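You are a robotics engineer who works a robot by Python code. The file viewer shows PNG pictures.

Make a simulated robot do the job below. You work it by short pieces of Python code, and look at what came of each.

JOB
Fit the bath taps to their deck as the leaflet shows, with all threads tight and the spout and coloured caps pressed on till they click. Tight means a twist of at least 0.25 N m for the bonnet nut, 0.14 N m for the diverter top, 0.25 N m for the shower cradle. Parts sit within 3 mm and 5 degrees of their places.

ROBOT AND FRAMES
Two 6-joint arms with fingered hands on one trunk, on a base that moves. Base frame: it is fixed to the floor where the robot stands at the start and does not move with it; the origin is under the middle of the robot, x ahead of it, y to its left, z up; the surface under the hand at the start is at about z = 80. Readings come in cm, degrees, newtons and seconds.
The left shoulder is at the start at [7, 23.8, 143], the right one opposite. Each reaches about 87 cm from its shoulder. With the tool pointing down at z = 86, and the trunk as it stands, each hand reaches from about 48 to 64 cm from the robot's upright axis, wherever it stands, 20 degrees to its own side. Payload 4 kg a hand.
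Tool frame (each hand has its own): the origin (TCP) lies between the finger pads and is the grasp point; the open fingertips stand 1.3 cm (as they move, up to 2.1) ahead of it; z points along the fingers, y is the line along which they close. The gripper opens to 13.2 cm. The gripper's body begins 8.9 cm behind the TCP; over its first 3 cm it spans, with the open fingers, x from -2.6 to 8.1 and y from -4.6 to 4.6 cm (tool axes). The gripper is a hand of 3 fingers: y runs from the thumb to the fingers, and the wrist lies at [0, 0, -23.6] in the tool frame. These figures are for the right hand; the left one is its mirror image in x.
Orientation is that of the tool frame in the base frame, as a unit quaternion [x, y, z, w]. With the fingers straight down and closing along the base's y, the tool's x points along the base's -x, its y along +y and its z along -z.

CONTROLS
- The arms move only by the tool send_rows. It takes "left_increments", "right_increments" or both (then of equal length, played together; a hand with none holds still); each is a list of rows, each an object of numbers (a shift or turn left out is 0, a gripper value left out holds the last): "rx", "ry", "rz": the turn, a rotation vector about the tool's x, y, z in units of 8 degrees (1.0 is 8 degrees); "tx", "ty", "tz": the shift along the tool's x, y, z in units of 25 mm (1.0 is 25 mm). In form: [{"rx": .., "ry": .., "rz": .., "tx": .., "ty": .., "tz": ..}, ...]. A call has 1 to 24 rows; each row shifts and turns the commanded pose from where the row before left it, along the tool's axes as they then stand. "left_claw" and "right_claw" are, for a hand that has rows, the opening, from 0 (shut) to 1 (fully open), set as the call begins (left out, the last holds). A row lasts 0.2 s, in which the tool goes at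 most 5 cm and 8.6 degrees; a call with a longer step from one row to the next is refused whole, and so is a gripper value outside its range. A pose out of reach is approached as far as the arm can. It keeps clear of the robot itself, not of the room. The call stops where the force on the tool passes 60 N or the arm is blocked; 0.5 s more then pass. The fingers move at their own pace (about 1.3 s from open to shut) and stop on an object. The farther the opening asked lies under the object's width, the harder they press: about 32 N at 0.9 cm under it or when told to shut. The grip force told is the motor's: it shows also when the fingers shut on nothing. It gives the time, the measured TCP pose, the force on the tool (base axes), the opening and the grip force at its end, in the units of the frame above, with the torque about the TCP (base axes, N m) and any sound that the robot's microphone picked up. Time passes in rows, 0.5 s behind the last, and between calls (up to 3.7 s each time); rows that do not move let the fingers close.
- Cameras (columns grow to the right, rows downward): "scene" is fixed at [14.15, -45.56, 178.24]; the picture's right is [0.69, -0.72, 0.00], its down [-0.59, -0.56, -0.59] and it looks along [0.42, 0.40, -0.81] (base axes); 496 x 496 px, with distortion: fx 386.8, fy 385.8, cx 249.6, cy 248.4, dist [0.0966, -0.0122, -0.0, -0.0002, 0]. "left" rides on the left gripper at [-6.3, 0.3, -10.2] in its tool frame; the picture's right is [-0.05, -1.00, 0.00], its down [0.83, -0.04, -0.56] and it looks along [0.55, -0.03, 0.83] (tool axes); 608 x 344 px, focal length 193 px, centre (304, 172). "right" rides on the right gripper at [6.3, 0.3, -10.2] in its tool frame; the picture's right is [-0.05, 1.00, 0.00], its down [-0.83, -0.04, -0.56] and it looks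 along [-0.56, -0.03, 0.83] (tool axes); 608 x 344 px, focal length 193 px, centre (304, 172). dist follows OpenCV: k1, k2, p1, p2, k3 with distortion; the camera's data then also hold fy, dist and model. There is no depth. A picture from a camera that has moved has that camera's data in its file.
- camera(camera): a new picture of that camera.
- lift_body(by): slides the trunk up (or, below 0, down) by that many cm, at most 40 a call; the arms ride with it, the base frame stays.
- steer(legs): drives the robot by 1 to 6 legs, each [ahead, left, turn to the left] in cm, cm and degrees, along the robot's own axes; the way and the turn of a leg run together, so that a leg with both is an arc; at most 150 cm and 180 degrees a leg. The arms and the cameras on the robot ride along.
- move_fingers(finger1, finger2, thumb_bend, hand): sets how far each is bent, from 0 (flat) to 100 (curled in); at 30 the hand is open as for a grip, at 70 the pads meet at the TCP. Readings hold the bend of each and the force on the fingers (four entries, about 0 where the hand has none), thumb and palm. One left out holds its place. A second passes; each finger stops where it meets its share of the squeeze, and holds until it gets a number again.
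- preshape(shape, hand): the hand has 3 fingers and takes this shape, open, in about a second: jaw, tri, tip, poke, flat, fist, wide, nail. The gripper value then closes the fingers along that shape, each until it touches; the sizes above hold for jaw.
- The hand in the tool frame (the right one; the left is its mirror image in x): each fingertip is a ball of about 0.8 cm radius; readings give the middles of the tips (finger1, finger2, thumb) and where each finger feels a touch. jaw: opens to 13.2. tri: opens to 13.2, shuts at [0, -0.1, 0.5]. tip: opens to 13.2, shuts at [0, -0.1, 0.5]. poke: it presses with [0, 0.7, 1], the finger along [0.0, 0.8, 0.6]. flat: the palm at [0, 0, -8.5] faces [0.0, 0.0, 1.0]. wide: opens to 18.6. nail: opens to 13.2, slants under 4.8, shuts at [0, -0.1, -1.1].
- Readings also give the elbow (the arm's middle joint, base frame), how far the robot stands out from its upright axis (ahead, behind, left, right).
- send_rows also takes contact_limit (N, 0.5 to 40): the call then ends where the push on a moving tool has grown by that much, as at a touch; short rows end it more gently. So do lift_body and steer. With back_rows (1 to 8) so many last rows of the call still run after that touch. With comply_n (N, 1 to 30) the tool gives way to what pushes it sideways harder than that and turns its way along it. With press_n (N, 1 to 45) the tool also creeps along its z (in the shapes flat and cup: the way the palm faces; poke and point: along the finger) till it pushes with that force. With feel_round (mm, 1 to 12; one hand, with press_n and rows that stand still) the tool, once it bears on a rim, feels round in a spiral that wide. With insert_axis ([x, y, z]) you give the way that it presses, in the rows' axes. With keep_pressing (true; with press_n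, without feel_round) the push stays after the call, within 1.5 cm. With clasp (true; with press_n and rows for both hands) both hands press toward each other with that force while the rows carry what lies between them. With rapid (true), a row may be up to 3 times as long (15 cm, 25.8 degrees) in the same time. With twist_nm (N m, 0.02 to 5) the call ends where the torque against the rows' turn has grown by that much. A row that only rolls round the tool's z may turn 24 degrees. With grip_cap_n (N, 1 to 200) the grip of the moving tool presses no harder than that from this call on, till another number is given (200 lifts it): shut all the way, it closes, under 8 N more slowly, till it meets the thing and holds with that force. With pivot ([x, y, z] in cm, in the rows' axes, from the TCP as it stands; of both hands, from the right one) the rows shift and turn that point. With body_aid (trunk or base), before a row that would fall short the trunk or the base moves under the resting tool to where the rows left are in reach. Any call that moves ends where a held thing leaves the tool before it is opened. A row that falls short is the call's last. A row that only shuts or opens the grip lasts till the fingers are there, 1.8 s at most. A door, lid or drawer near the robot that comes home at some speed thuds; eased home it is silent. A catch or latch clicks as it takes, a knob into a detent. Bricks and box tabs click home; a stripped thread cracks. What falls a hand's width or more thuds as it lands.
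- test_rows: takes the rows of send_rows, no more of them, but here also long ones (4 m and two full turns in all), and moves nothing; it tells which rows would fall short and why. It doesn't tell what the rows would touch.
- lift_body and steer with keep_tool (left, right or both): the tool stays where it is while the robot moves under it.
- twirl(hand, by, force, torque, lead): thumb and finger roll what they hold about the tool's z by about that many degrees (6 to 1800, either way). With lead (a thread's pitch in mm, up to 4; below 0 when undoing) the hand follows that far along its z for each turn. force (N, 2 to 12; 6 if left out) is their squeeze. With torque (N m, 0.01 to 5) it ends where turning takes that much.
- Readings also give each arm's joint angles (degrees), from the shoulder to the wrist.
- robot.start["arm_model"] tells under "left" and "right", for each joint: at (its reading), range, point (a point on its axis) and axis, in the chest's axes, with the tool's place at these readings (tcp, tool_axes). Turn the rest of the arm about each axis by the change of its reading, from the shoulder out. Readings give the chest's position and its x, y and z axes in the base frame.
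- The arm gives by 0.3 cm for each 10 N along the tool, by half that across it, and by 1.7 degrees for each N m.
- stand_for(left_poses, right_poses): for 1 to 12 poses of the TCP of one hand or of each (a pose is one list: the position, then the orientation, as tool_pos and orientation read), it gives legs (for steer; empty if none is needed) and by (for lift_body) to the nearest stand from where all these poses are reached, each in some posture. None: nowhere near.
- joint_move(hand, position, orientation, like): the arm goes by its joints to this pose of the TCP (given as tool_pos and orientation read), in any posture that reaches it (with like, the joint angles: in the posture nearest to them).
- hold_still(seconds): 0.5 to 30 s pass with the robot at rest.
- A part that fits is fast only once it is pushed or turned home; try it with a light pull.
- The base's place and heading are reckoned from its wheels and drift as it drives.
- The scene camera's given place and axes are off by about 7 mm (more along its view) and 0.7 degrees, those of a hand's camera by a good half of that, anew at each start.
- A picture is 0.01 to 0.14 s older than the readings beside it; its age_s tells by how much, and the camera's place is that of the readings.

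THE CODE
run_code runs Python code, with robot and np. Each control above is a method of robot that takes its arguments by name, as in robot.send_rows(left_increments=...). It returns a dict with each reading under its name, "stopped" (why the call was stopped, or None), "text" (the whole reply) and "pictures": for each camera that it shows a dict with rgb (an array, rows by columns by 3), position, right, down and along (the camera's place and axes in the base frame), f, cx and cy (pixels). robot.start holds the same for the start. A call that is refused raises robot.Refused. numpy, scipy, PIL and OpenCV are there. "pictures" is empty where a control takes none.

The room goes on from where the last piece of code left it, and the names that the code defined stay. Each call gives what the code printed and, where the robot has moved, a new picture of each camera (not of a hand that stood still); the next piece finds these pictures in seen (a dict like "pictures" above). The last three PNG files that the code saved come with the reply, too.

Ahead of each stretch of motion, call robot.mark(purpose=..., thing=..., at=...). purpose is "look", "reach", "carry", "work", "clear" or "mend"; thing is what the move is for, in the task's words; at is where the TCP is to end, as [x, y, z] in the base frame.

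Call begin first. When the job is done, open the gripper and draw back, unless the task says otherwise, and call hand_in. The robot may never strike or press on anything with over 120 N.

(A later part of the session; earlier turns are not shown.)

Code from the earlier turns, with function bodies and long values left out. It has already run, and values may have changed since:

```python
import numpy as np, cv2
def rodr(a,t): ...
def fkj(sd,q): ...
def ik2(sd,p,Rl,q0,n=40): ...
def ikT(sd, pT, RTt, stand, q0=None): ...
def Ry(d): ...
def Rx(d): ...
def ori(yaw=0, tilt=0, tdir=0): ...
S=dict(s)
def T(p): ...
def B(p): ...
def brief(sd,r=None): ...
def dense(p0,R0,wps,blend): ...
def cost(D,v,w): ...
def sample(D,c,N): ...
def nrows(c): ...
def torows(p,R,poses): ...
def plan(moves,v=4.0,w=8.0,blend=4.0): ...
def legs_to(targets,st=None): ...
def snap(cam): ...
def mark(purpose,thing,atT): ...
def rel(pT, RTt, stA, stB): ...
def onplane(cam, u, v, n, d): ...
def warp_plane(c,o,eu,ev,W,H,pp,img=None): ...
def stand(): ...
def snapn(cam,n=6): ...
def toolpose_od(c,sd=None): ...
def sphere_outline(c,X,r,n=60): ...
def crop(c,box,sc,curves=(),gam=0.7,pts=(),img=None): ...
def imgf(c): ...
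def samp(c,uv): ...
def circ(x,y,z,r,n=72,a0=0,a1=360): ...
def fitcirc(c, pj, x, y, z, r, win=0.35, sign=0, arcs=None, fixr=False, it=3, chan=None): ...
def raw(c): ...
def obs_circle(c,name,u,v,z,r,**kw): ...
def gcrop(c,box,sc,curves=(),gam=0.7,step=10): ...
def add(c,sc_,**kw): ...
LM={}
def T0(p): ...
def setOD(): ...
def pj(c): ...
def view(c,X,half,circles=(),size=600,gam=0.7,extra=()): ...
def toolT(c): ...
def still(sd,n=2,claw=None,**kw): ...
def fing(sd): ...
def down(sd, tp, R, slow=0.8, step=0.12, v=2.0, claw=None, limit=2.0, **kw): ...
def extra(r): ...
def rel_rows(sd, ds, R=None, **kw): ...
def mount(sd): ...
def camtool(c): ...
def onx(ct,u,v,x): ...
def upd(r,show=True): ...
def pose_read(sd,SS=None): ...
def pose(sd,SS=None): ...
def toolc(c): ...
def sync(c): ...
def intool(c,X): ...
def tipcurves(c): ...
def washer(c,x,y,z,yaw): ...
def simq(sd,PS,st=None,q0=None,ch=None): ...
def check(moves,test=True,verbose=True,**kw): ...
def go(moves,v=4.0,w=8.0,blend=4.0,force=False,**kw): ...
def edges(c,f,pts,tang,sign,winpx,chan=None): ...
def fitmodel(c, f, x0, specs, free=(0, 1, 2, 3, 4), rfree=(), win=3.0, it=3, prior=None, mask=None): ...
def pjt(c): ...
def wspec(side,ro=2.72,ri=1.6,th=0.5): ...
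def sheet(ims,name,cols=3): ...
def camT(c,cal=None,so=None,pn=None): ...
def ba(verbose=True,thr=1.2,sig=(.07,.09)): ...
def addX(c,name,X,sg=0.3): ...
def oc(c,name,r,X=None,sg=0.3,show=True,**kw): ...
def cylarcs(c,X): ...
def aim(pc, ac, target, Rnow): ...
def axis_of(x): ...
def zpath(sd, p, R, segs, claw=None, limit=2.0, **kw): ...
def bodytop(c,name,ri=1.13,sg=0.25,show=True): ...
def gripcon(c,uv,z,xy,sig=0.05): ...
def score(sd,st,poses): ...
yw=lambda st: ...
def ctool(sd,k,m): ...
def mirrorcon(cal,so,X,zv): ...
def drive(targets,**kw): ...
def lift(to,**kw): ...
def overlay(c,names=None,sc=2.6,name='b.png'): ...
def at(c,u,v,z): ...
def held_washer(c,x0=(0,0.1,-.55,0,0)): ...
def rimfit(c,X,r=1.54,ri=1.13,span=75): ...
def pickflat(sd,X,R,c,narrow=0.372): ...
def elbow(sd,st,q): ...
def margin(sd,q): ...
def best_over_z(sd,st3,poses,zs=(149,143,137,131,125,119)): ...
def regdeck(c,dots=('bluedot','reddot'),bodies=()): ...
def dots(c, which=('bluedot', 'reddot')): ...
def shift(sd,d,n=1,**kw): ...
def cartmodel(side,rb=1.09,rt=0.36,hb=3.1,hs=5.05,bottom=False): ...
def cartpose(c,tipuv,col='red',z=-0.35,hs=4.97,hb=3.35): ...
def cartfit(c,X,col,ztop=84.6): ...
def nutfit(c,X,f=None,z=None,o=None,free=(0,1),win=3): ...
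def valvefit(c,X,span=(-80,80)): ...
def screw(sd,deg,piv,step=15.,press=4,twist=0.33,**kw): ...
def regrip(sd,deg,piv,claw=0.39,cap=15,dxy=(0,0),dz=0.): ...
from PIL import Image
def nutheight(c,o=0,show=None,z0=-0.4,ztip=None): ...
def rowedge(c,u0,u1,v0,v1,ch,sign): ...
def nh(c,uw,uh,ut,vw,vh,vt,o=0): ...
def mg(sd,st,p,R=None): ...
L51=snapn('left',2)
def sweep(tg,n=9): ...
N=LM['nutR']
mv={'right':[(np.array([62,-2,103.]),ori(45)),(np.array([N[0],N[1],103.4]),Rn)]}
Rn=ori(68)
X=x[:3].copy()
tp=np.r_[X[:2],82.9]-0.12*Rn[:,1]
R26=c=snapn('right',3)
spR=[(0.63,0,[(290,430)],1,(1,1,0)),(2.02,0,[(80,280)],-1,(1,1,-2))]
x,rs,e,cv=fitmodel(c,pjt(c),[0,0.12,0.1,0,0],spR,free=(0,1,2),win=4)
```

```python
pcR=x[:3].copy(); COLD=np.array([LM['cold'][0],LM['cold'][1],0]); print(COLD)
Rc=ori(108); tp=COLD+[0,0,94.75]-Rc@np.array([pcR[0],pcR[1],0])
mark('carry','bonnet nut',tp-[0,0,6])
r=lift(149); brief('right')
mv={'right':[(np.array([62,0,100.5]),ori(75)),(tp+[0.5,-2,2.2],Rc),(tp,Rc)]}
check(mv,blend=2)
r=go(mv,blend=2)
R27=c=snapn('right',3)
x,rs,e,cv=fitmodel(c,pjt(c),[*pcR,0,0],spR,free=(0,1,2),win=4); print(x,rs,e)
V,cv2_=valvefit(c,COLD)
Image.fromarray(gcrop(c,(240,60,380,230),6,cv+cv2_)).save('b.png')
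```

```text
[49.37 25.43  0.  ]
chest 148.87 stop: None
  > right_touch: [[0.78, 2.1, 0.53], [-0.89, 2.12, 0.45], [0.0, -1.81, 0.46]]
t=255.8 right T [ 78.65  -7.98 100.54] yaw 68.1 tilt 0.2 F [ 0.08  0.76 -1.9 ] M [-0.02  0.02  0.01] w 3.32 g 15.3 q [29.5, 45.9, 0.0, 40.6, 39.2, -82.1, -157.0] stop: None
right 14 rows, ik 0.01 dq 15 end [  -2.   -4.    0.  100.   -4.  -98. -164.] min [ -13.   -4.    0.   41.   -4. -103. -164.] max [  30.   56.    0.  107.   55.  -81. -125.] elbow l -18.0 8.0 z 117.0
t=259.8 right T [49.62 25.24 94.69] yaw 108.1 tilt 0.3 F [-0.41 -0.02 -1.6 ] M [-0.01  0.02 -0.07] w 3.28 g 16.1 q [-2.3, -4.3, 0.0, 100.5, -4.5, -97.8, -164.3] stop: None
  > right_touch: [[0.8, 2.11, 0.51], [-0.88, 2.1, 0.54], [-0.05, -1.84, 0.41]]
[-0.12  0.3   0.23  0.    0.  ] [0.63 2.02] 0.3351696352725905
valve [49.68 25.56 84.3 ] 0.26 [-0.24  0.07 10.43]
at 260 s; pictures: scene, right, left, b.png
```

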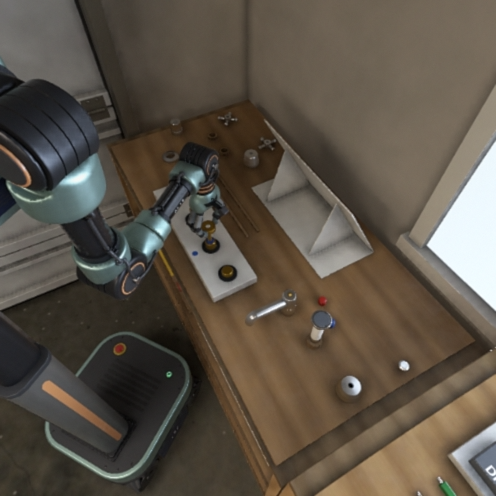

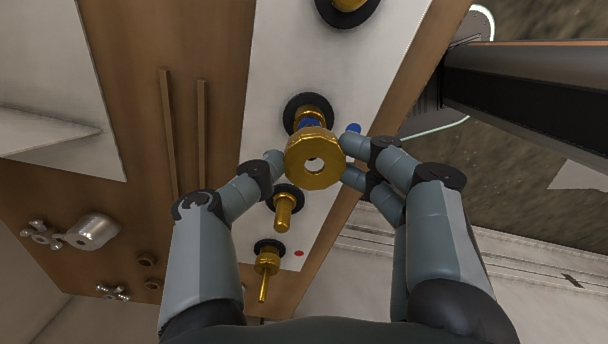

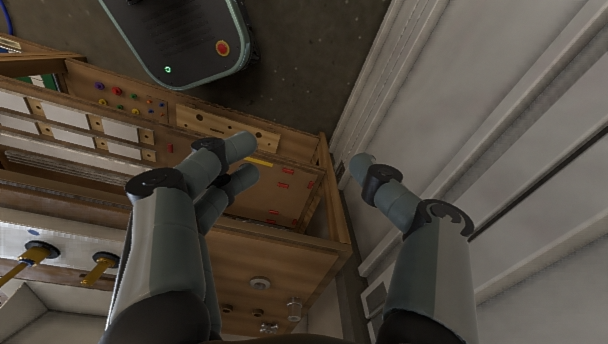

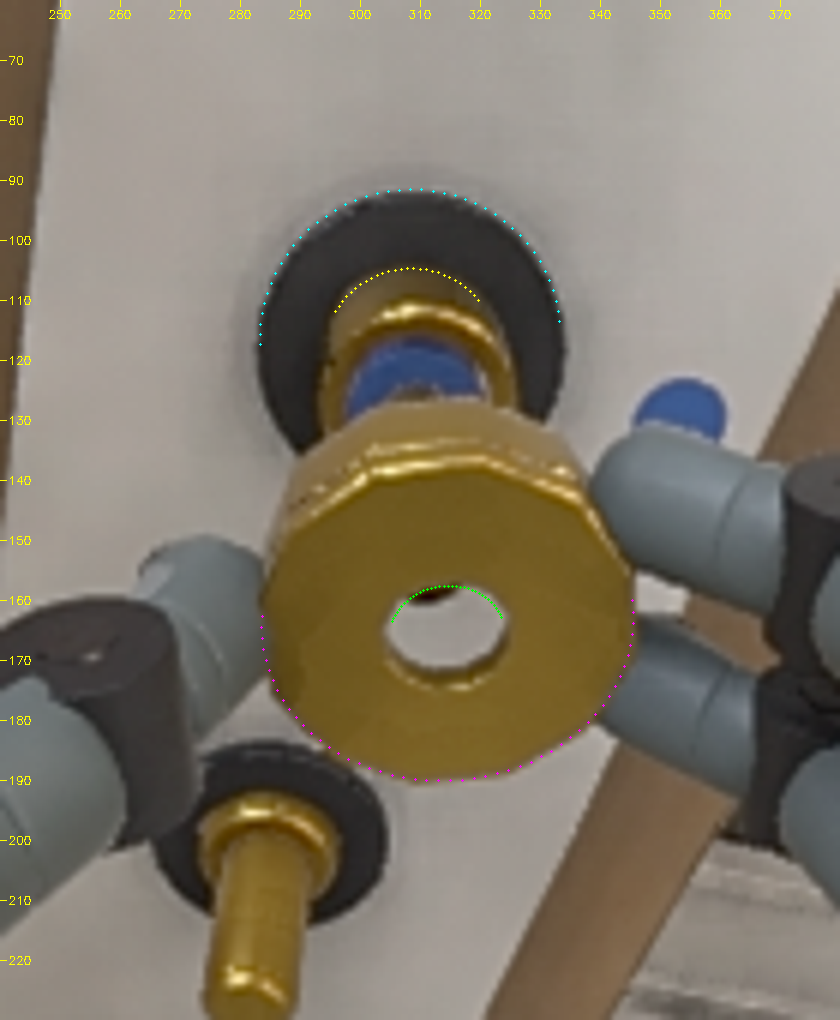

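```python
a=cylarcs(c,V)+180
xb,rs,e,cvb=fitmodel(c,pj(c),[V[0],V[1],87.65,0,0],[(1.08,0,[(a-80,a+80)],-1,(-1,0,1))],free=(0,1),rfree=(),win=3); print('blue',xb[:3],rs,e,intool(c,xb[:3]))
xw,rs,e,cvw=fitmodel(c,pj(c),[V[0],V[1],84.5,0,0],[(2.73,0,[(a-120,a+120)],1)],free=(0,1),rfree=(0,),win=3); print('washer',xw[:3],rs,e,intool(c,xw[:3]))
xr,rs,e,cvr=fitmodel(c,pj(c),[V[0],V[1],87.2,0,0],[(1.54,0,[(a-110,a-70),(a+70,a+110)],-1,(1,1,0))],free=(0,1),win=3); print('rim',xr[:3],rs,e,intool(c,xr[:3]))
xn,rs,e,cvn=fitmodel(c,pjt(c),[*pcR,0,0],[(0.63,0,[(290,430)],-1,(0,0,1)),(2.02,0,[(120,240)],1,(0,0,1))],free=(0,1),win=3); print('nut',xn[:3],e)
tip=pj(c)(circ(xb[0],xb[1],92.6,0.5,40))
Image.fromarray(gcrop(c,(270,80,355,200),9,cvb+cvw+cvr+cvn+[tip])).save('b.png')
```

```text
blue [49.68 25.38 87.65] [1.08] 0.11206240353019085 [-0.06  0.11  7.08]
washer [49.65 25.65 84.5 ] [2.82] 0.1716482141604327 [-0.33  0.07 10.23]
rim [49.66 25.53 87.2 ] [1.54] 0.18603511930428376 [-0.22  0.08  7.53]
nut [0.   0.31 0.07] 0.31830750634993193
at 260 s; pictures: b.png
```

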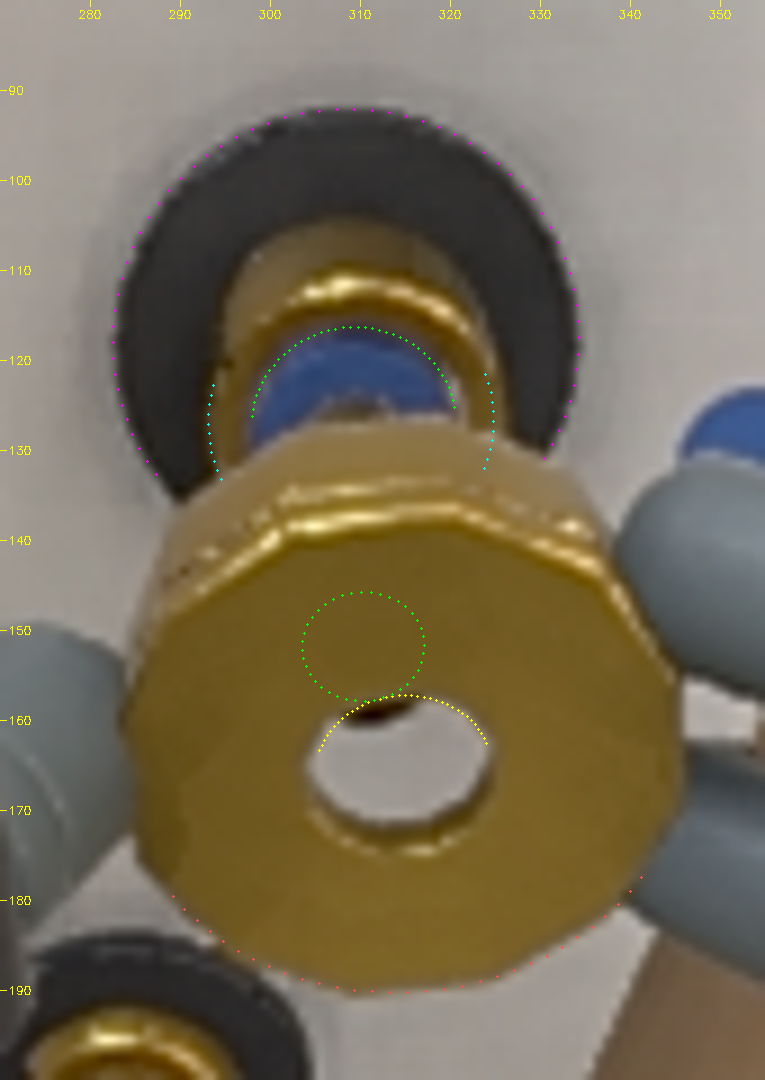

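```python
sync(c); p,R=pose('right'); Rc=ori(108)
stem=p+R@np.array([-0.21,0.08,2.0]); tp=np.r_[stem[:2],88.7]-Rc@np.array([-0.06,0.30,0])
r=zpath('right',tp,Rc,[(4.7,0.45),(3.7,0.17),(0.6,0.6),(-0.4,0.14)],limit=2.5)
R28=c=snapn('right',3)
x,rs,e,cv=fitmodel(c,pjt(c),[*pcR,0,0],spR,free=(0,1,2),win=4); print(x,rs,e)
Image.fromarray(gcrop(c,(250,80,370,250),6,cv)).save('b.png')
```

```text
t=264.6 right T [49.78 25.58 88.98] yaw 108.2 tilt 0.1 F [-0.04 -0.54 -0.2 ] M [-0.01  0.03  0.  ] w 3.42 g 14.9 q [-1.2, -3.7, 0.0, 88.9, -3.6, -87.7, -163.4] stop: stopped in row 21 (right hand): the force on the tool changed by as much as was asked; the commanded pose now lies on the row's line, as far along as the tool got
  > right_touch: [[0.82, 2.0, 0.4], [-0.97, 1.98, 0.47], [0.02, -1.89, 0.35]]
  above ref: 0.28 24 rows
[ 0.09  0.19 -0.01  0.    0.  ] [0.63 2.02] 0.3721734382016259
at 265 s; pictures: scene, right, b.png
```

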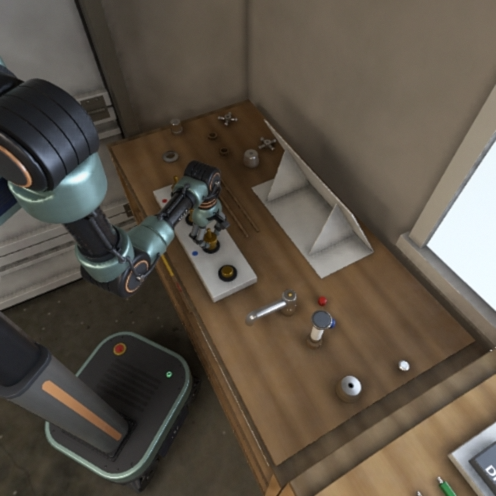

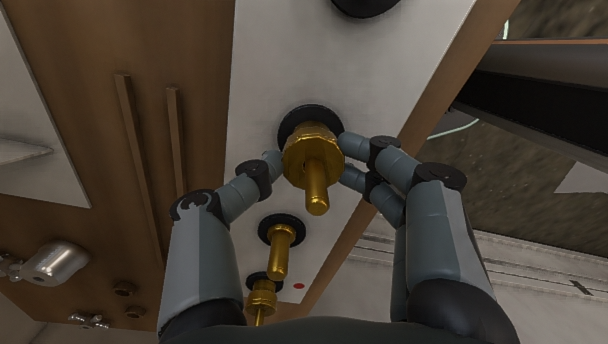

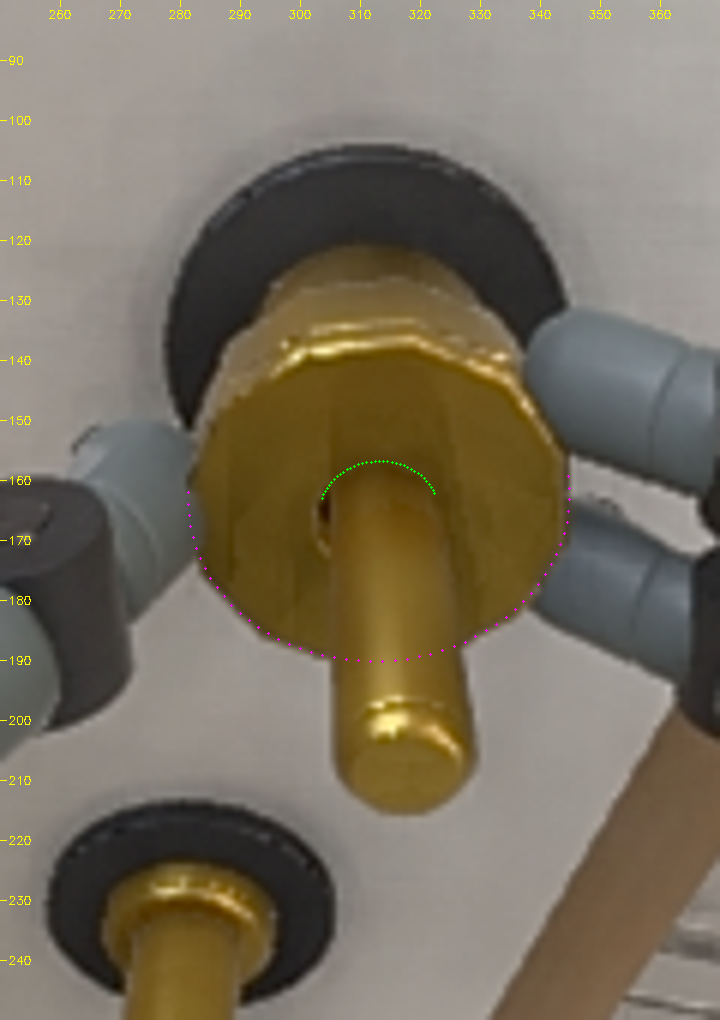

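```python
V,_=valvefit(c,np.r_[stem[:2],0])
def screw(sd,deg,piv,step=15.,press=4,twist=0.33,pre=(0,0),**kw):
    n=int(np.ceil(abs(deg)/step)); rows=[dict(rz=float(deg/n/8)) for i in range(n)]
    rows[0].update(tx=float(pre[0]/2.5),ty=float(pre[1]/2.5))
    z0=pose(sd)[0][2]; q0=S[sd+'_joint angles'][6]
    k={sd+'_increments':rows,'pivot':[float(piv[0]),float(piv[1]),0.]}
    if press: k['press_n']=press
    if twist: k['twist_nm']=twist
    r=upd(robot.send_rows(**k,**kw)); brief(sd,r); extra(r)
    print('  turned %.0f, sank %.2f'%(abs(q0-S[sd+'_joint angles'][6]),z0-pose(sd)[0][2])); return r
mark('work','bonnet nut',[49.4,25.4,88.2])
r=screw('right',326,(0.0,0.2),step=14,pre=(0,0.06),twist=0.2); fing('right')
R29=c=snapn('right',3)
x,rs,e,cv=fitmodel(c,pjt(c),[0,0.2,0,0,0],spR,free=(0,1,2),win=4); print(x,rs,e)
Image.fromarray(gcrop(c,(250,80,370,250),6,cv)).save('b.png')
```

```text
valve [49.76 25.45 84.3 ] 0.28 [0.02 0.19 4.59]
t=269.9 right T [49.52 25.69 88.41] yaw 142.2 tilt 0.1 F [ 0.11 -0.7   1.7 ] M [-0.01 -0.03  0.07] w 3.42 g 14.3 q [-1.1, -3.8, 0.0, 87.7, -3.8, -86.8, 162.7] stop: None
  > right_touch: [[0.84, 2.04, 0.4], [-0.89, 1.99, 0.33], [0.06, -1.78, 0.43]]
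  turned 326, sank 0.57
  tips [[1.21, 2.51, 0.42], [-1.3, 2.55, 0.42], [0.02, -2.42, 0.38]] ff [7.9, 7.9, 0.0, 0.0, 13.8, 0.0] bend [60.0, 60.0, 61.0]
[ 0.06  0.23 -0.02  0.    0.  ] [0.63 2.02] 0.29256627752374403
at 270 s; pictures: scene, right, b.png
```

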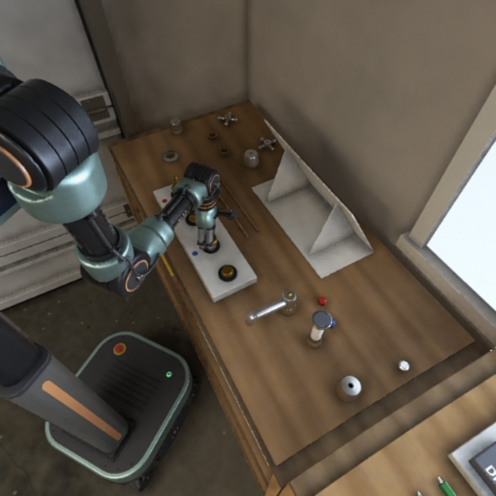

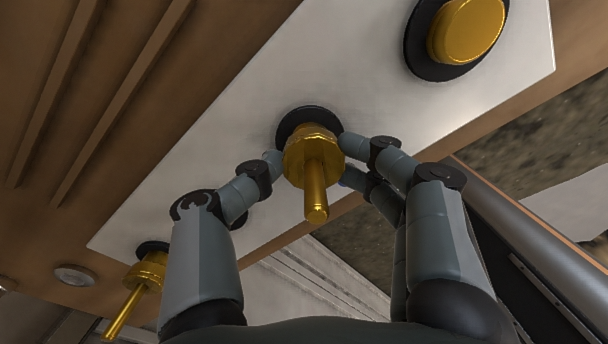

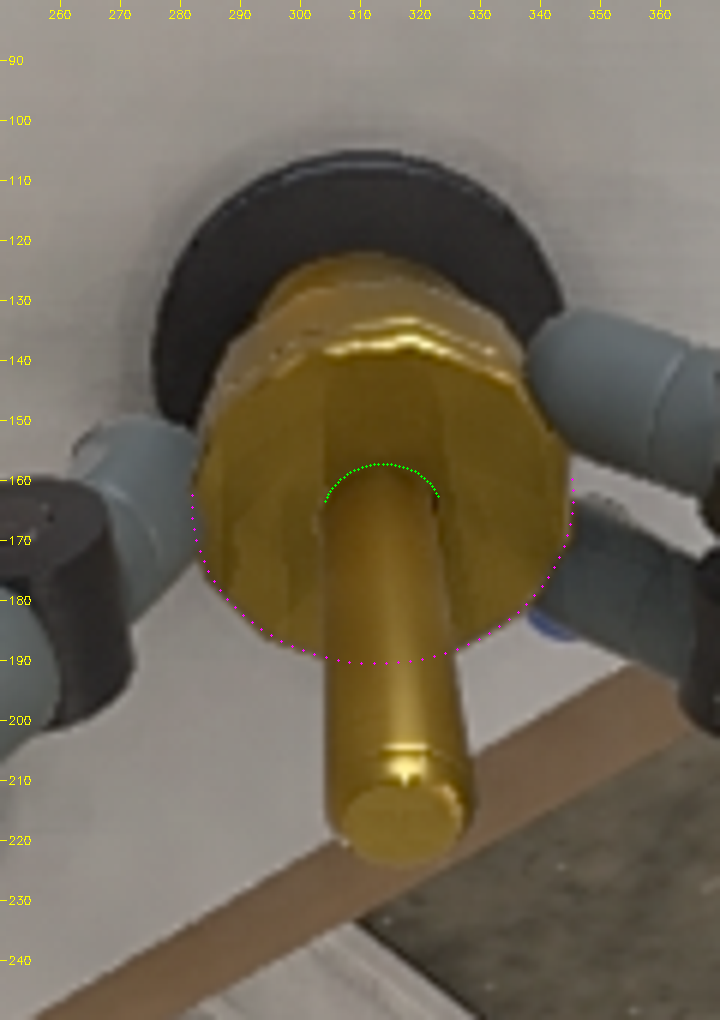

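```python
def nutpos(sd,x0):
    c=snapn(sd,2); x,rs,e,cv=fitmodel(c,pjt(c),[*x0,0,0],spR,free=(0,1,2),win=3); print('  nut in hand',x[:3],round(e,2)); return x[:3],c
piv=(0.02,0.2)
for k in range(2):
    r=regrip('right',326,piv,dz=0.05)
    if r['stopped']: break
    xn,c=nutpos('right',[piv[0],piv[1],-0.1]); piv=(float(np.clip(xn[0]-0.03,-.3,.3)),float(np.clip(xn[1],-.1,.5)))
    r=screw('right',326,piv,step=18,twist=0.17,press=3); fing('right')
    if r['stopped']: break
xn,c=nutpos('right',[piv[0],piv[1],-0.1]); R30=c
Image.fromarray(gcrop(c,(250,80,370,250),6)).save('b.png')
```

```text
t=274.4 right T [49.69 25.48 88.31] yaw 108.4 tilt 0.3 F [-0.14 -0.57  0.3 ] M [-0.02  0.02  0.  ] w 5.12 g 0.1 q [-1.0, -3.8, 0.0, 87.6, -4.0, -86.7, -163.5] stop: None
t=276.1 right T [49.61 25.46 88.18] yaw 108.4 tilt 0.3 F [-1.74 -0.12  0.4 ] M [0.   0.03 0.01] w 3.46 g 15.2 q [-1.0, -3.8, 0.0, 87.4, -3.9, -86.7, -163.3] stop: None
  > right_touch: [[0.87, 2.04, 0.46], [-0.89, 1.98, 0.46], [0.14, -1.87, 0.37]]
  tips [[1.18, 2.52, 0.51], [-1.13, 2.5, 0.46], [-0.05, -2.52, 0.39]] ff [7.0, 7.1, 0.0, 0.0, 12.4, 0.0] bend [60.0, 60.0, 60.0]
  nut in hand [ 0.22  0.21 -0.29] 0.35
t=280.3 right T [49.63 25.63 88.13] yaw 142.4 tilt 0.2 F [-0.02 -0.95  4.1 ] M [-0.03 -0.02  0.05] w 3.44 g 15.0 q [-1.2, -3.9, 0.0, 87.2, -4.1, -86.0, 162.6] stop: None
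  > right_touch: [[0.79, 2.05, 0.46], [-0.86, 1.89, 0.54], [0.13, -1.92, 0.39]]
  turned 326, sank 0.05
  tips [[1.18, 2.52, 0.51], [-1.1, 2.42, 0.47], [-0.05, -2.52, 0.39]] ff [8.1, 7.6, 0.0, 0.1, 13.9, 0.1] bend [60.0, 60.0, 60.0]
t=284.8 right T [49.73 25.62 87.91] yaw 108.4 tilt 0.3 F [0.19 0.06 0.1 ] M [-0.06  0.02  0.02] w 5.16 g 0.0 q [-0.9, -3.7, 0.0, 86.7, -3.8, -85.8, -163.5] stop: None
t=286.6 right T [49.68 25.61 87.91] yaw 108.4 tilt 0.3 F [-2.24  0.46 -0.9 ] M [ 0.01 -0.01  0.05] w 3.52 g 14.7 q [-0.9, -3.7, 0.0, 86.6, -3.8, -85.8, -163.5] stop: None
  > right_touch: [[0.89, 2.13, 0.53], [-0.94, 2.04, 0.4], [0.05, -1.91, 0.39]]
  tips [[1.18, 2.54, 0.49], [-1.21, 2.59, 0.45], [-0.01, -2.56, 0.36]] ff [6.7, 7.6, 0.0, 0.0, 12.4, 0.1] bend [59.0, 59.0, 60.0]
  nut in hand [ 0.15  0.23 -0.47] 0.25
t=290.8 right T [49.43 25.64 87.68] yaw 142.2 tilt 0.4 F [-1.4  -0.54  2.8 ] M [ 0.01 -0.02  0.02] w 3.55 g 14.4 q [-0.9, -3.7, 0.0, 86.2, -3.5, -85.6, 162.8] stop: None
  > right_touch: [[0.86, 2.03, 0.58], [-1.05, 2.06, 0.54], [0.07, -1.91, 0.41]]
  turned 326, sank 0.23
  tips [[1.12, 2.49, 0.43], [-1.2, 2.52, 0.53], [-0.01, -2.56, 0.36]] ff [7.3, 8.1, 0.1, 0.0, 13.9, 0.0] bend [60.0, 60.0, 59.0]
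  nut in hand [ 0.15  0.16 -0.51] 0.23
at 291 s; pictures: scene, right, b.png
```

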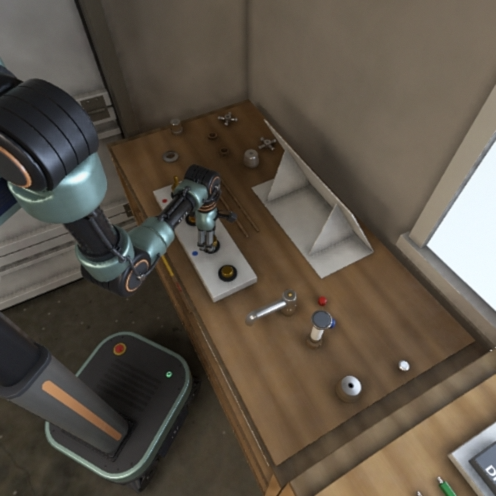

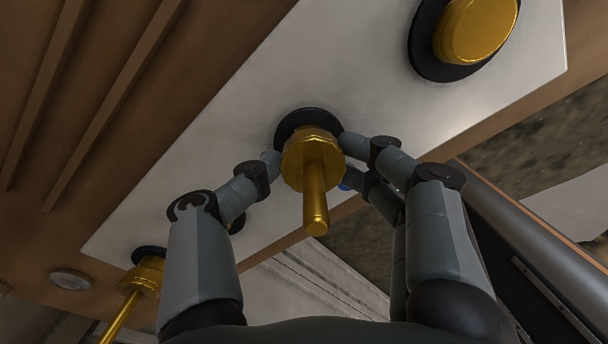

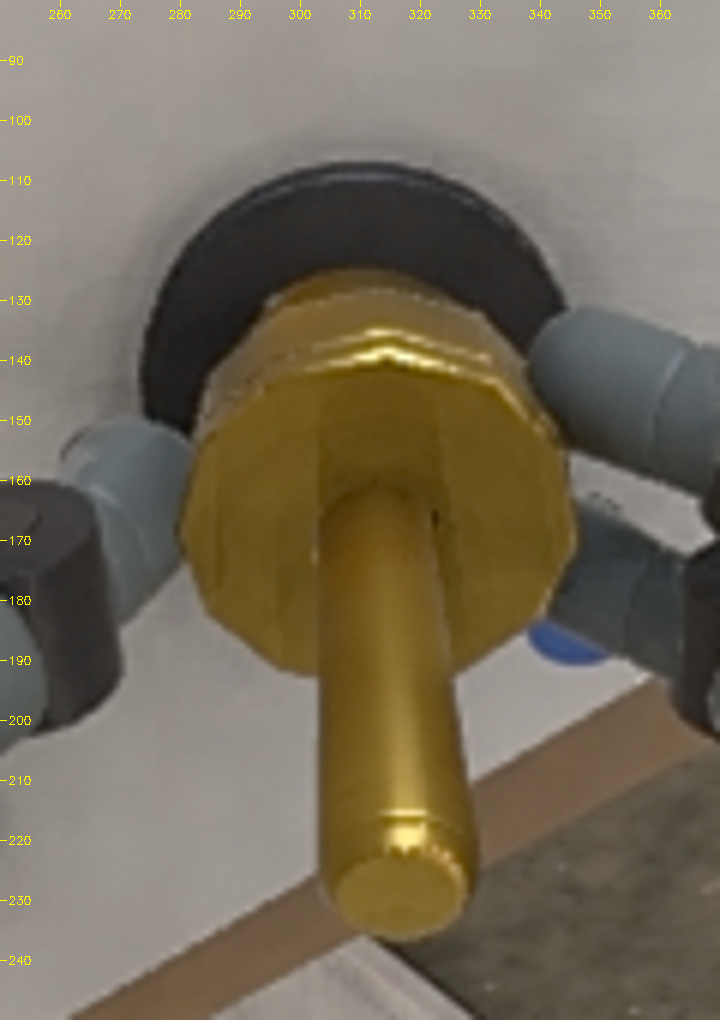

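```python
r=regrip('right',326,(0.1,0.18),cap=20,dz=0.4)
xn,c=nutpos('right',[0.1,0.2,-0.3]); piv=(float(np.clip(xn[0]-0.03,-.3,.3)),float(np.clip(xn[1],-.1,.5)))
r=screw('right',288,piv,step=12,twist=0.13,press=3); fing('right')
xn,c=nutpos('right',[piv[0],piv[1],-0.3]); R31=c
Image.fromarray(gcrop(c,(250,80,370,250),6)).save('b.png')
```

```text
t=295.3 right T [49.71 25.47 87.83] yaw 108.4 tilt 0.4 F [ 0.77  0.55 -0.1 ] M [-0.04 -0.02  0.01] w 5.13 g 0.0 q [-1.0, -3.8, 0.0, 86.9, -4.0, -86.1, -163.4] stop: None
t=296.9 right T [49.72 25.46 87.78] yaw 108.0 tilt 0.4 F [ 0.63 -0.33  0.8 ] M [-0.02 -0.01 -0.04] w 3.41 g 19.8 q [-1.0, -3.7, 0.0, 86.8, -4.0, -86.1, -163.2] stop: None
  > right_touch: [[0.99, 2.0, 0.6], [-0.97, 2.11, 0.48], [0.08, -1.85, 0.39]]
  tips [[1.25, 2.51, 0.5], [-1.19, 2.63, 0.5], [-0.07, -2.52, 0.45]] ff [9.1, 9.2, 0.0, 0.1, 18.1, 0.1] bend [60.0, 59.0, 60.0]
  nut in hand [ 0.11  0.22 -0.26] 0.28
t=300.6 right T [49.24 25.59 87.92] yaw -72.6 tilt 0.2 F [-2.17  0.58 -0.2 ] M [ 0.03 -0.01 -0.13] w 3.36 g 20.1 q [-1.4, -3.8, 0.0, 87.0, -3.6, -85.8, 17.4] stop: stopped in row 17 (right hand): the torque grew by the amount asked; the commanded pose is now the measured one
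  > right_touch: [[0.88, 1.88, 0.54], [-0.8, 2.12, 0.47], [-0.11, -1.86, 0.41]]
  turned 181, sank -0.14
  tips [[1.18, 2.47, 0.58], [-1.26, 2.56, 0.49], [-0.07, -2.52, 0.45]] ff [10.6, 11.1, 0.0, 0.0, 20.5, 0.0] bend [60.0, 60.0, 60.0]
  nut in hand [ 0.12  0.16 -0.44] 0.15
at 301 s; pictures: scene, right, b.png
```

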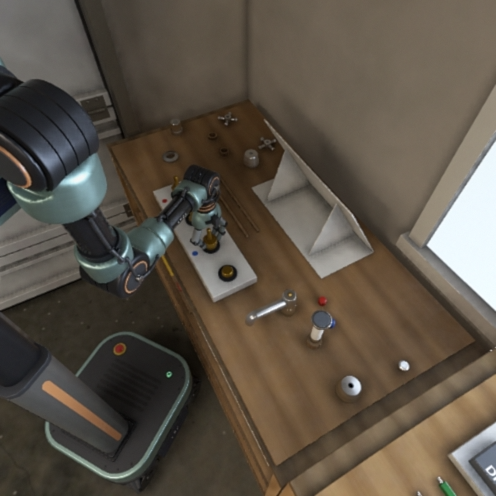

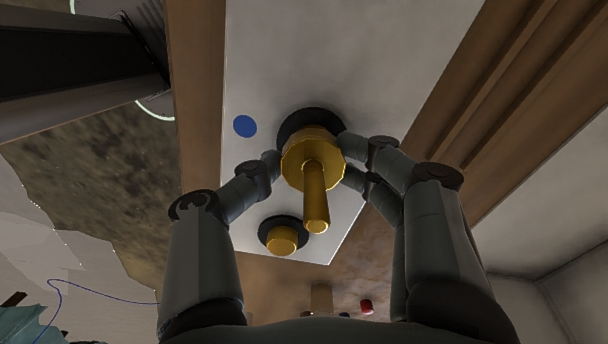

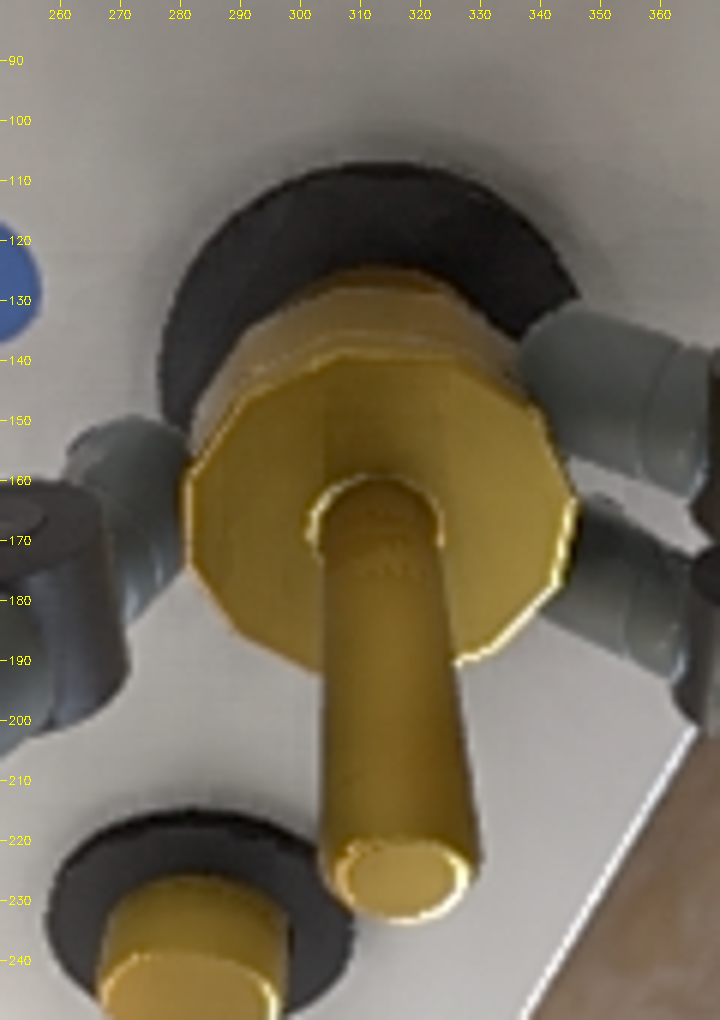

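```python
r=still('right',2,claw=0,grip_cap_n=32); m0=S['right_moment'][2]
r=screw('right',72,(0.08,0.18),step=3.,press=None,twist=float(0.31-min(m0,0.0))); fing('right')
xn,c=nutpos('right',[0.1,0.18,-0.4]); R32=c
sheet([gcrop(p,(260,90,360,250),6) for p in (R31,R32)],'b.png',2)
```

```text
t=301.2 right T [49.25 25.59 87.91] yaw -72.6 tilt 0.2 F [-1.46 -0.03 -0.5 ] M [ 0.01 -0.03 -0.11] w 3.33 g 32.0 q [-1.4, -3.8, 0.0, 87.0, -3.6, -85.7, 17.4] stop: None
  > right_touch: [[0.96, 1.97, 0.59], [-0.92, 2.04, 0.47], [-0.07, -1.9, 0.44]]
t=305.6 right T [49.29 25.87 87.79] yaw -97.4 tilt 0.2 F [ 1.21  1.84 -0.8 ] M [-0.   -0.02  0.23] w 3.32 g 32.2 q [-1.7, -4.2, 0.0, 87.3, -4.1, -85.3, 42.2] stop: stopped in row 10 (right hand): the torque grew by the amount asked; the commanded pose is now the measured one
  > right_touch: [[0.88, 1.93, 0.54], [-0.9, 2.09, 0.63], [0.09, -1.78, 0.29]]
  turned 25, sank 0.12
  tips [[1.16, 2.32, 0.48], [-1.26, 2.56, 0.49], [-0.04, -2.43, 0.27]] ff [18.4, 17.9, 0.1, 0.0, 31.2, 0.0] bend [61.0, 60.0, 60.0]
  nut in hand [-0.06  0.21 -0.4 ] 0.21
at 306 s; pictures: scene, right, b.png
```

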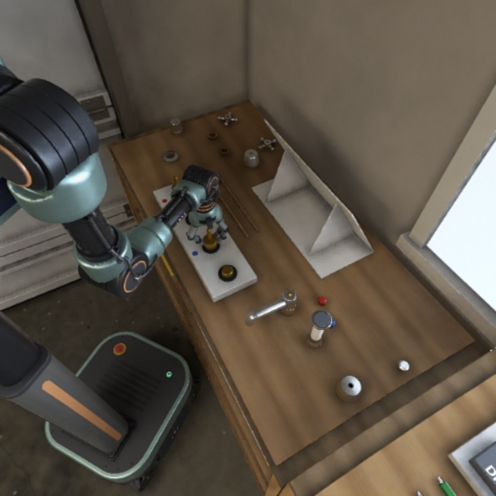

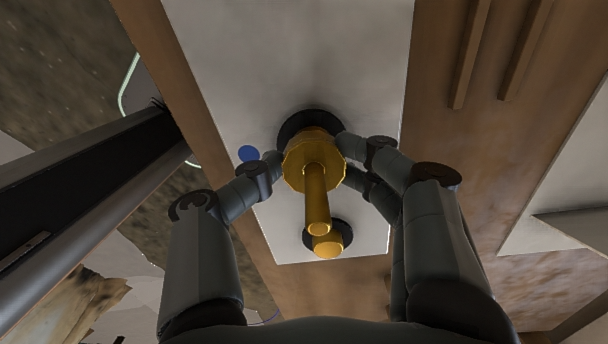

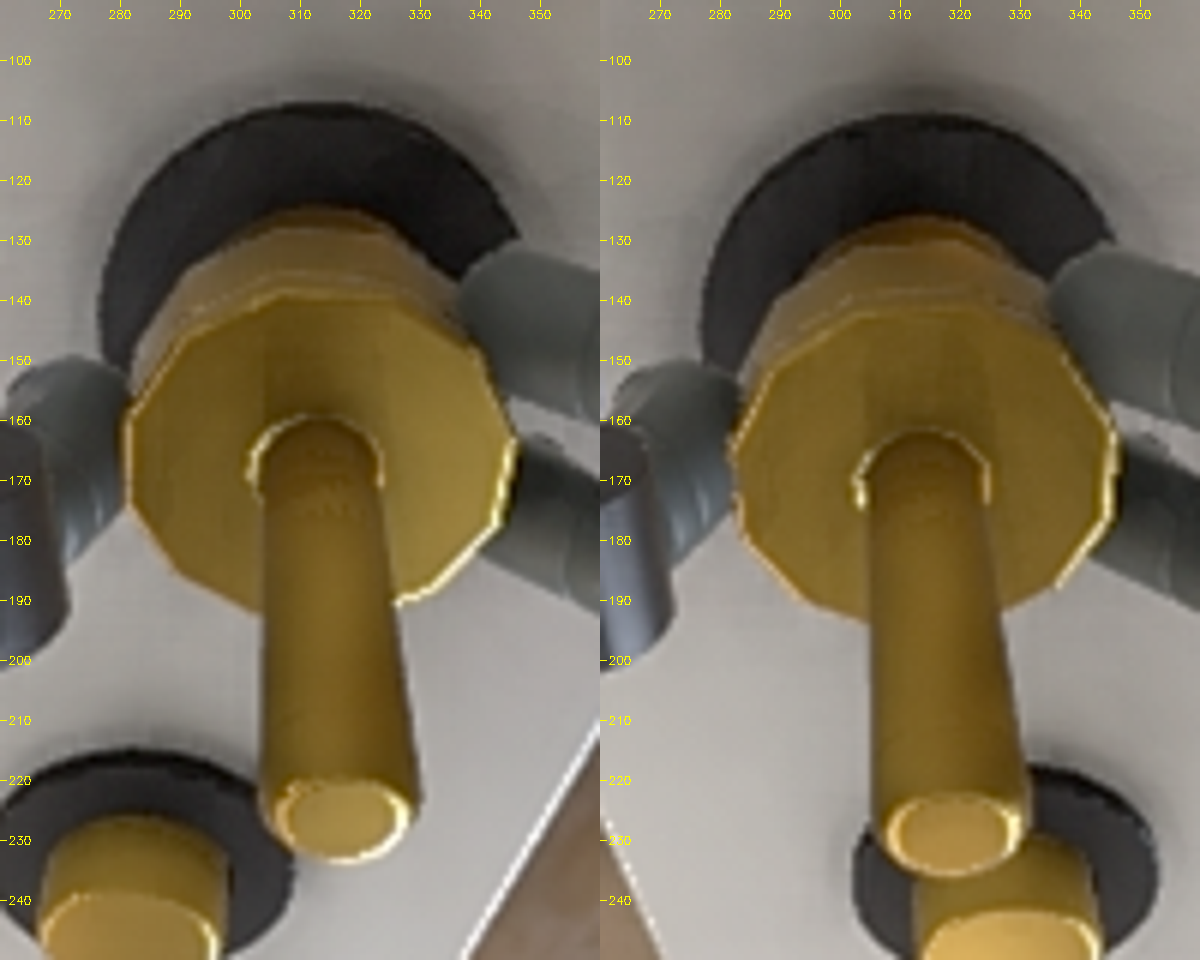

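```python
r=upd(robot.send_rows(right_increments=[dict(rz=1/8)]*3+[dict(rz=0.)]*2,pivot=[0.0,0.2,0],twist_nm=0.24)); brief('right',r); extra(r); fing('right')
R33=c=snapn('right',3)
nh(R32,312,314,318,109,161,236,o=180); nh(R33,312,314,318,109,161,236,o=180); nh(R30,311,313,317,107,161,236,o=180)
Image.fromarray(gcrop(c,(250,80,370,250),6)).save('b.png')
```

```text
t=307.4 right T [49.31 25.91 87.79] yaw -99.6 tilt 0.2 F [-1.61  1.49  0.3 ] M [-0.    0.01  0.42] w 3.31 g 31.8 q [-1.4, -4.3, 0.0, 87.0, -4.3, -85.4, 44.5] stop: None
  > right_touch: [[0.84, 1.9, 0.47], [-0.9, 2.12, 0.49], [0.01, -1.96, 0.3]]
  tips [[1.16, 2.32, 0.48], [-1.26, 2.56, 0.49], [-0.04, -2.43, 0.27]] ff [17.5, 17.1, 0.1, 0.1, 32.2, 0.0] bend [61.0, 60.0, 60.0]
[108.9 162.2 234.3] [-0.02 87.74 88.18]
[109.1 162.3 234.7] [-0.03 87.72 88.17]
[106.9 158.6 239.8] [ 0.25 87.24 87.74]
at 307 s; pictures: scene, b.png
```

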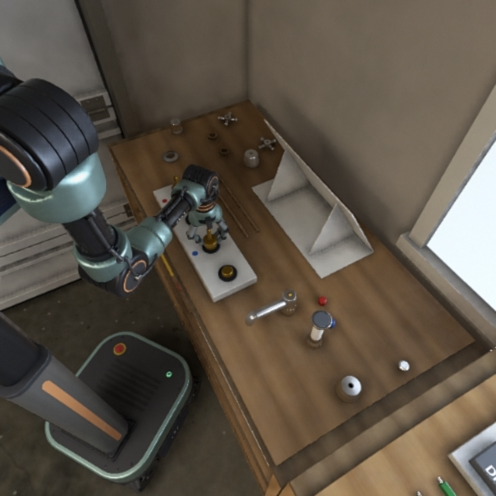

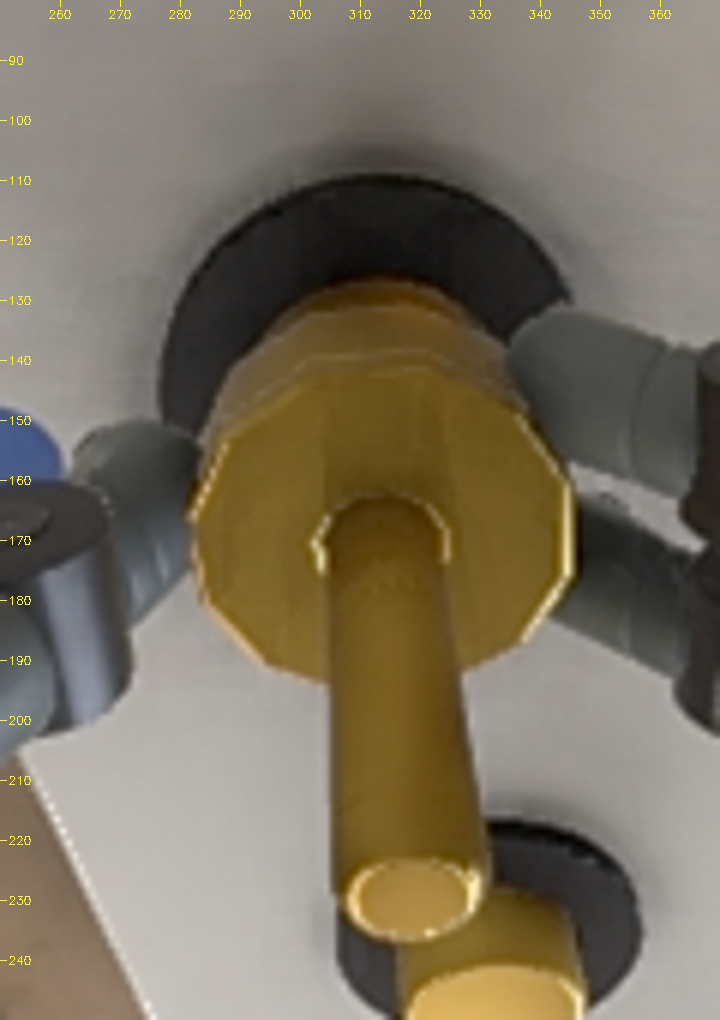

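```python
print(LM['shR'] if 'shR' in LM else [k for k in LM])
for h in (20,15,10,5):
    print(h,[(cz,[round(mg('right',(3.8,19.7,h,cz),(60.3,-27.4,z),ori(-90))[0]) for z in (84.5,89,94,99)]) for cz in (149,146,143,140)])
for cc,nm in ((R28,'a'),(R27,'b')):
    pass
sheet([view(R28,LM['shL']-[0,0,2],40,size=600),view(R27,LM['shL']-[0,0,2],40,size=600),view(L51,LM['shL']-[0,0,2],40,size=600)],'b.png',3)
```

```text
[ 60.34 -27.51  85.43]
20 [(149, [-21, 21, 30, 22]), (146, [14, 31, 26, 17]), (143, [26, 29, 21, 11]), (140, [31, 24, 15, 3])]
15 [(149, [-22, 15, 33, 32]), (146, [6, 27, 34, 28]), (143, [22, 35, 30, 24]), (140, [31, 33, 27, 21])]
10 [(149, [-22, 6, 28, 29]), (146, [-20, 21, 32, 25]), (143, [15, 30, 27, 21]), (140, [26, 30, 23, 17])]
5 [(149, [-23, -21, 21, 28]), (146, [-22, 12, 30, 23]), (143, [2, 24, 26, 18]), (140, [19, 29, 21, 14])]
at 307 s; pictures: b.png
```

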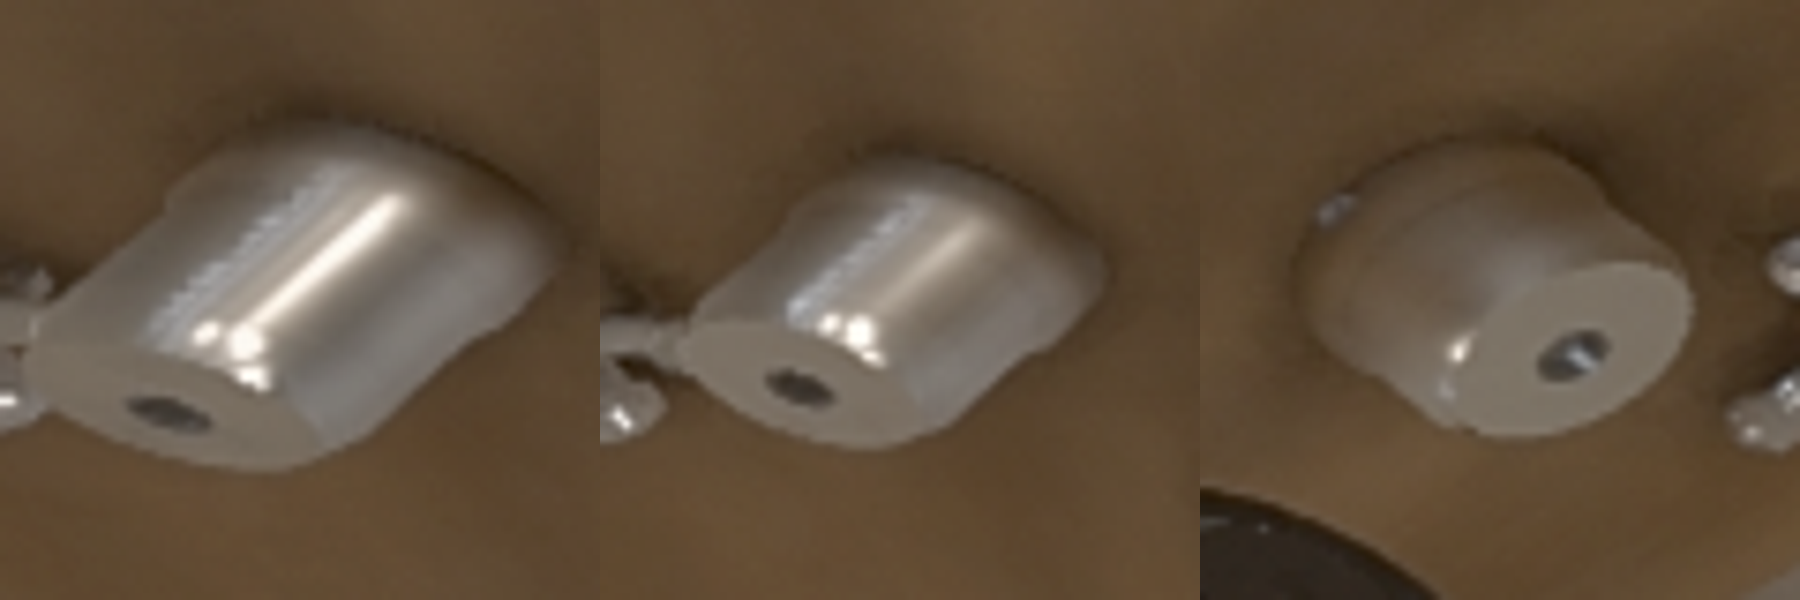

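```python
mark('clear','bonnet nut',[50,24,97])
r=upd(robot.send_rows(right_increments=[dict(rz=-0.3),dict(tx=0.)],right_claw=0.53,grip_cap_n=200)); brief('right',r); extra(r)
mv={'right':[(np.array([49.4,25.5,95.3]),ori(-95)),(np.array([52,20,99.]),ori(-80))]}
r=go(mv,v=3.5,blend=2)
mark('reach','shroud',[60.3,-27.5,87.5])
st=stand(); r=drive([(4.0,st[1],19.5)])
r=lift(146)
SH=LM['shR']; Rs=ori(-90)
mv={'right':[(np.array([SH[0]-3,-8,99.]),ori(-90)),(np.array([SH[0]-1,SH[1]+1.0,98]),Rs),(np.array([SH[0],SH[1],88.]),Rs)]}
brief('right'); check(mv,blend=3)
R34=snapn('right',3); overlay(R34)
```

```text
t=308.3 right T [49.38 25.62 87.79] yaw -98.2 tilt 0.6 F [0.77 0.55 0.6 ] M [-0.02  0.02  0.02] w 4.57 g 0.1 q [-1.6, -3.9, 0.0, 87.1, -3.6, -85.1, 43.0] stop: None
t=310.3 right T [52.01 20.17 98.92] yaw -80.2 tilt 0.5 F [-0.96  0.75 -0.2 ] M [-0.    0.01  0.  ] w 6.98 g 0.1 q [-2.6, 7.9, 0.0, 108.3, 8.1, -105.9, 27.3] stop: None
stand [  4.26  19.79  19.44 148.86] stop: None
chest 146.09 stop: None
t=313.2 right T [50.82  7.48 96.25] yaw -95.4 tilt 0.5 F [-0.03 -1.58 -0.4 ] M [ 0.01 -0.07  0.04] w 6.98 g 0.0 q [-2.6, 7.9, 0.0, 108.3, 8.1, -105.9, 27.4] stop: None
right 13 rows, ik 0.01 dq 9 end [  9.  46.   0.  47.  49. -70. -12.] min [  -9.    8.    0.   47.    8. -106.  -12.] max [  9.  61.   0. 108.  63. -70.  29.] elbow l -26.0 -6.0 z 115.0
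at 313 s; pictures: scene, right, left, b.png
```

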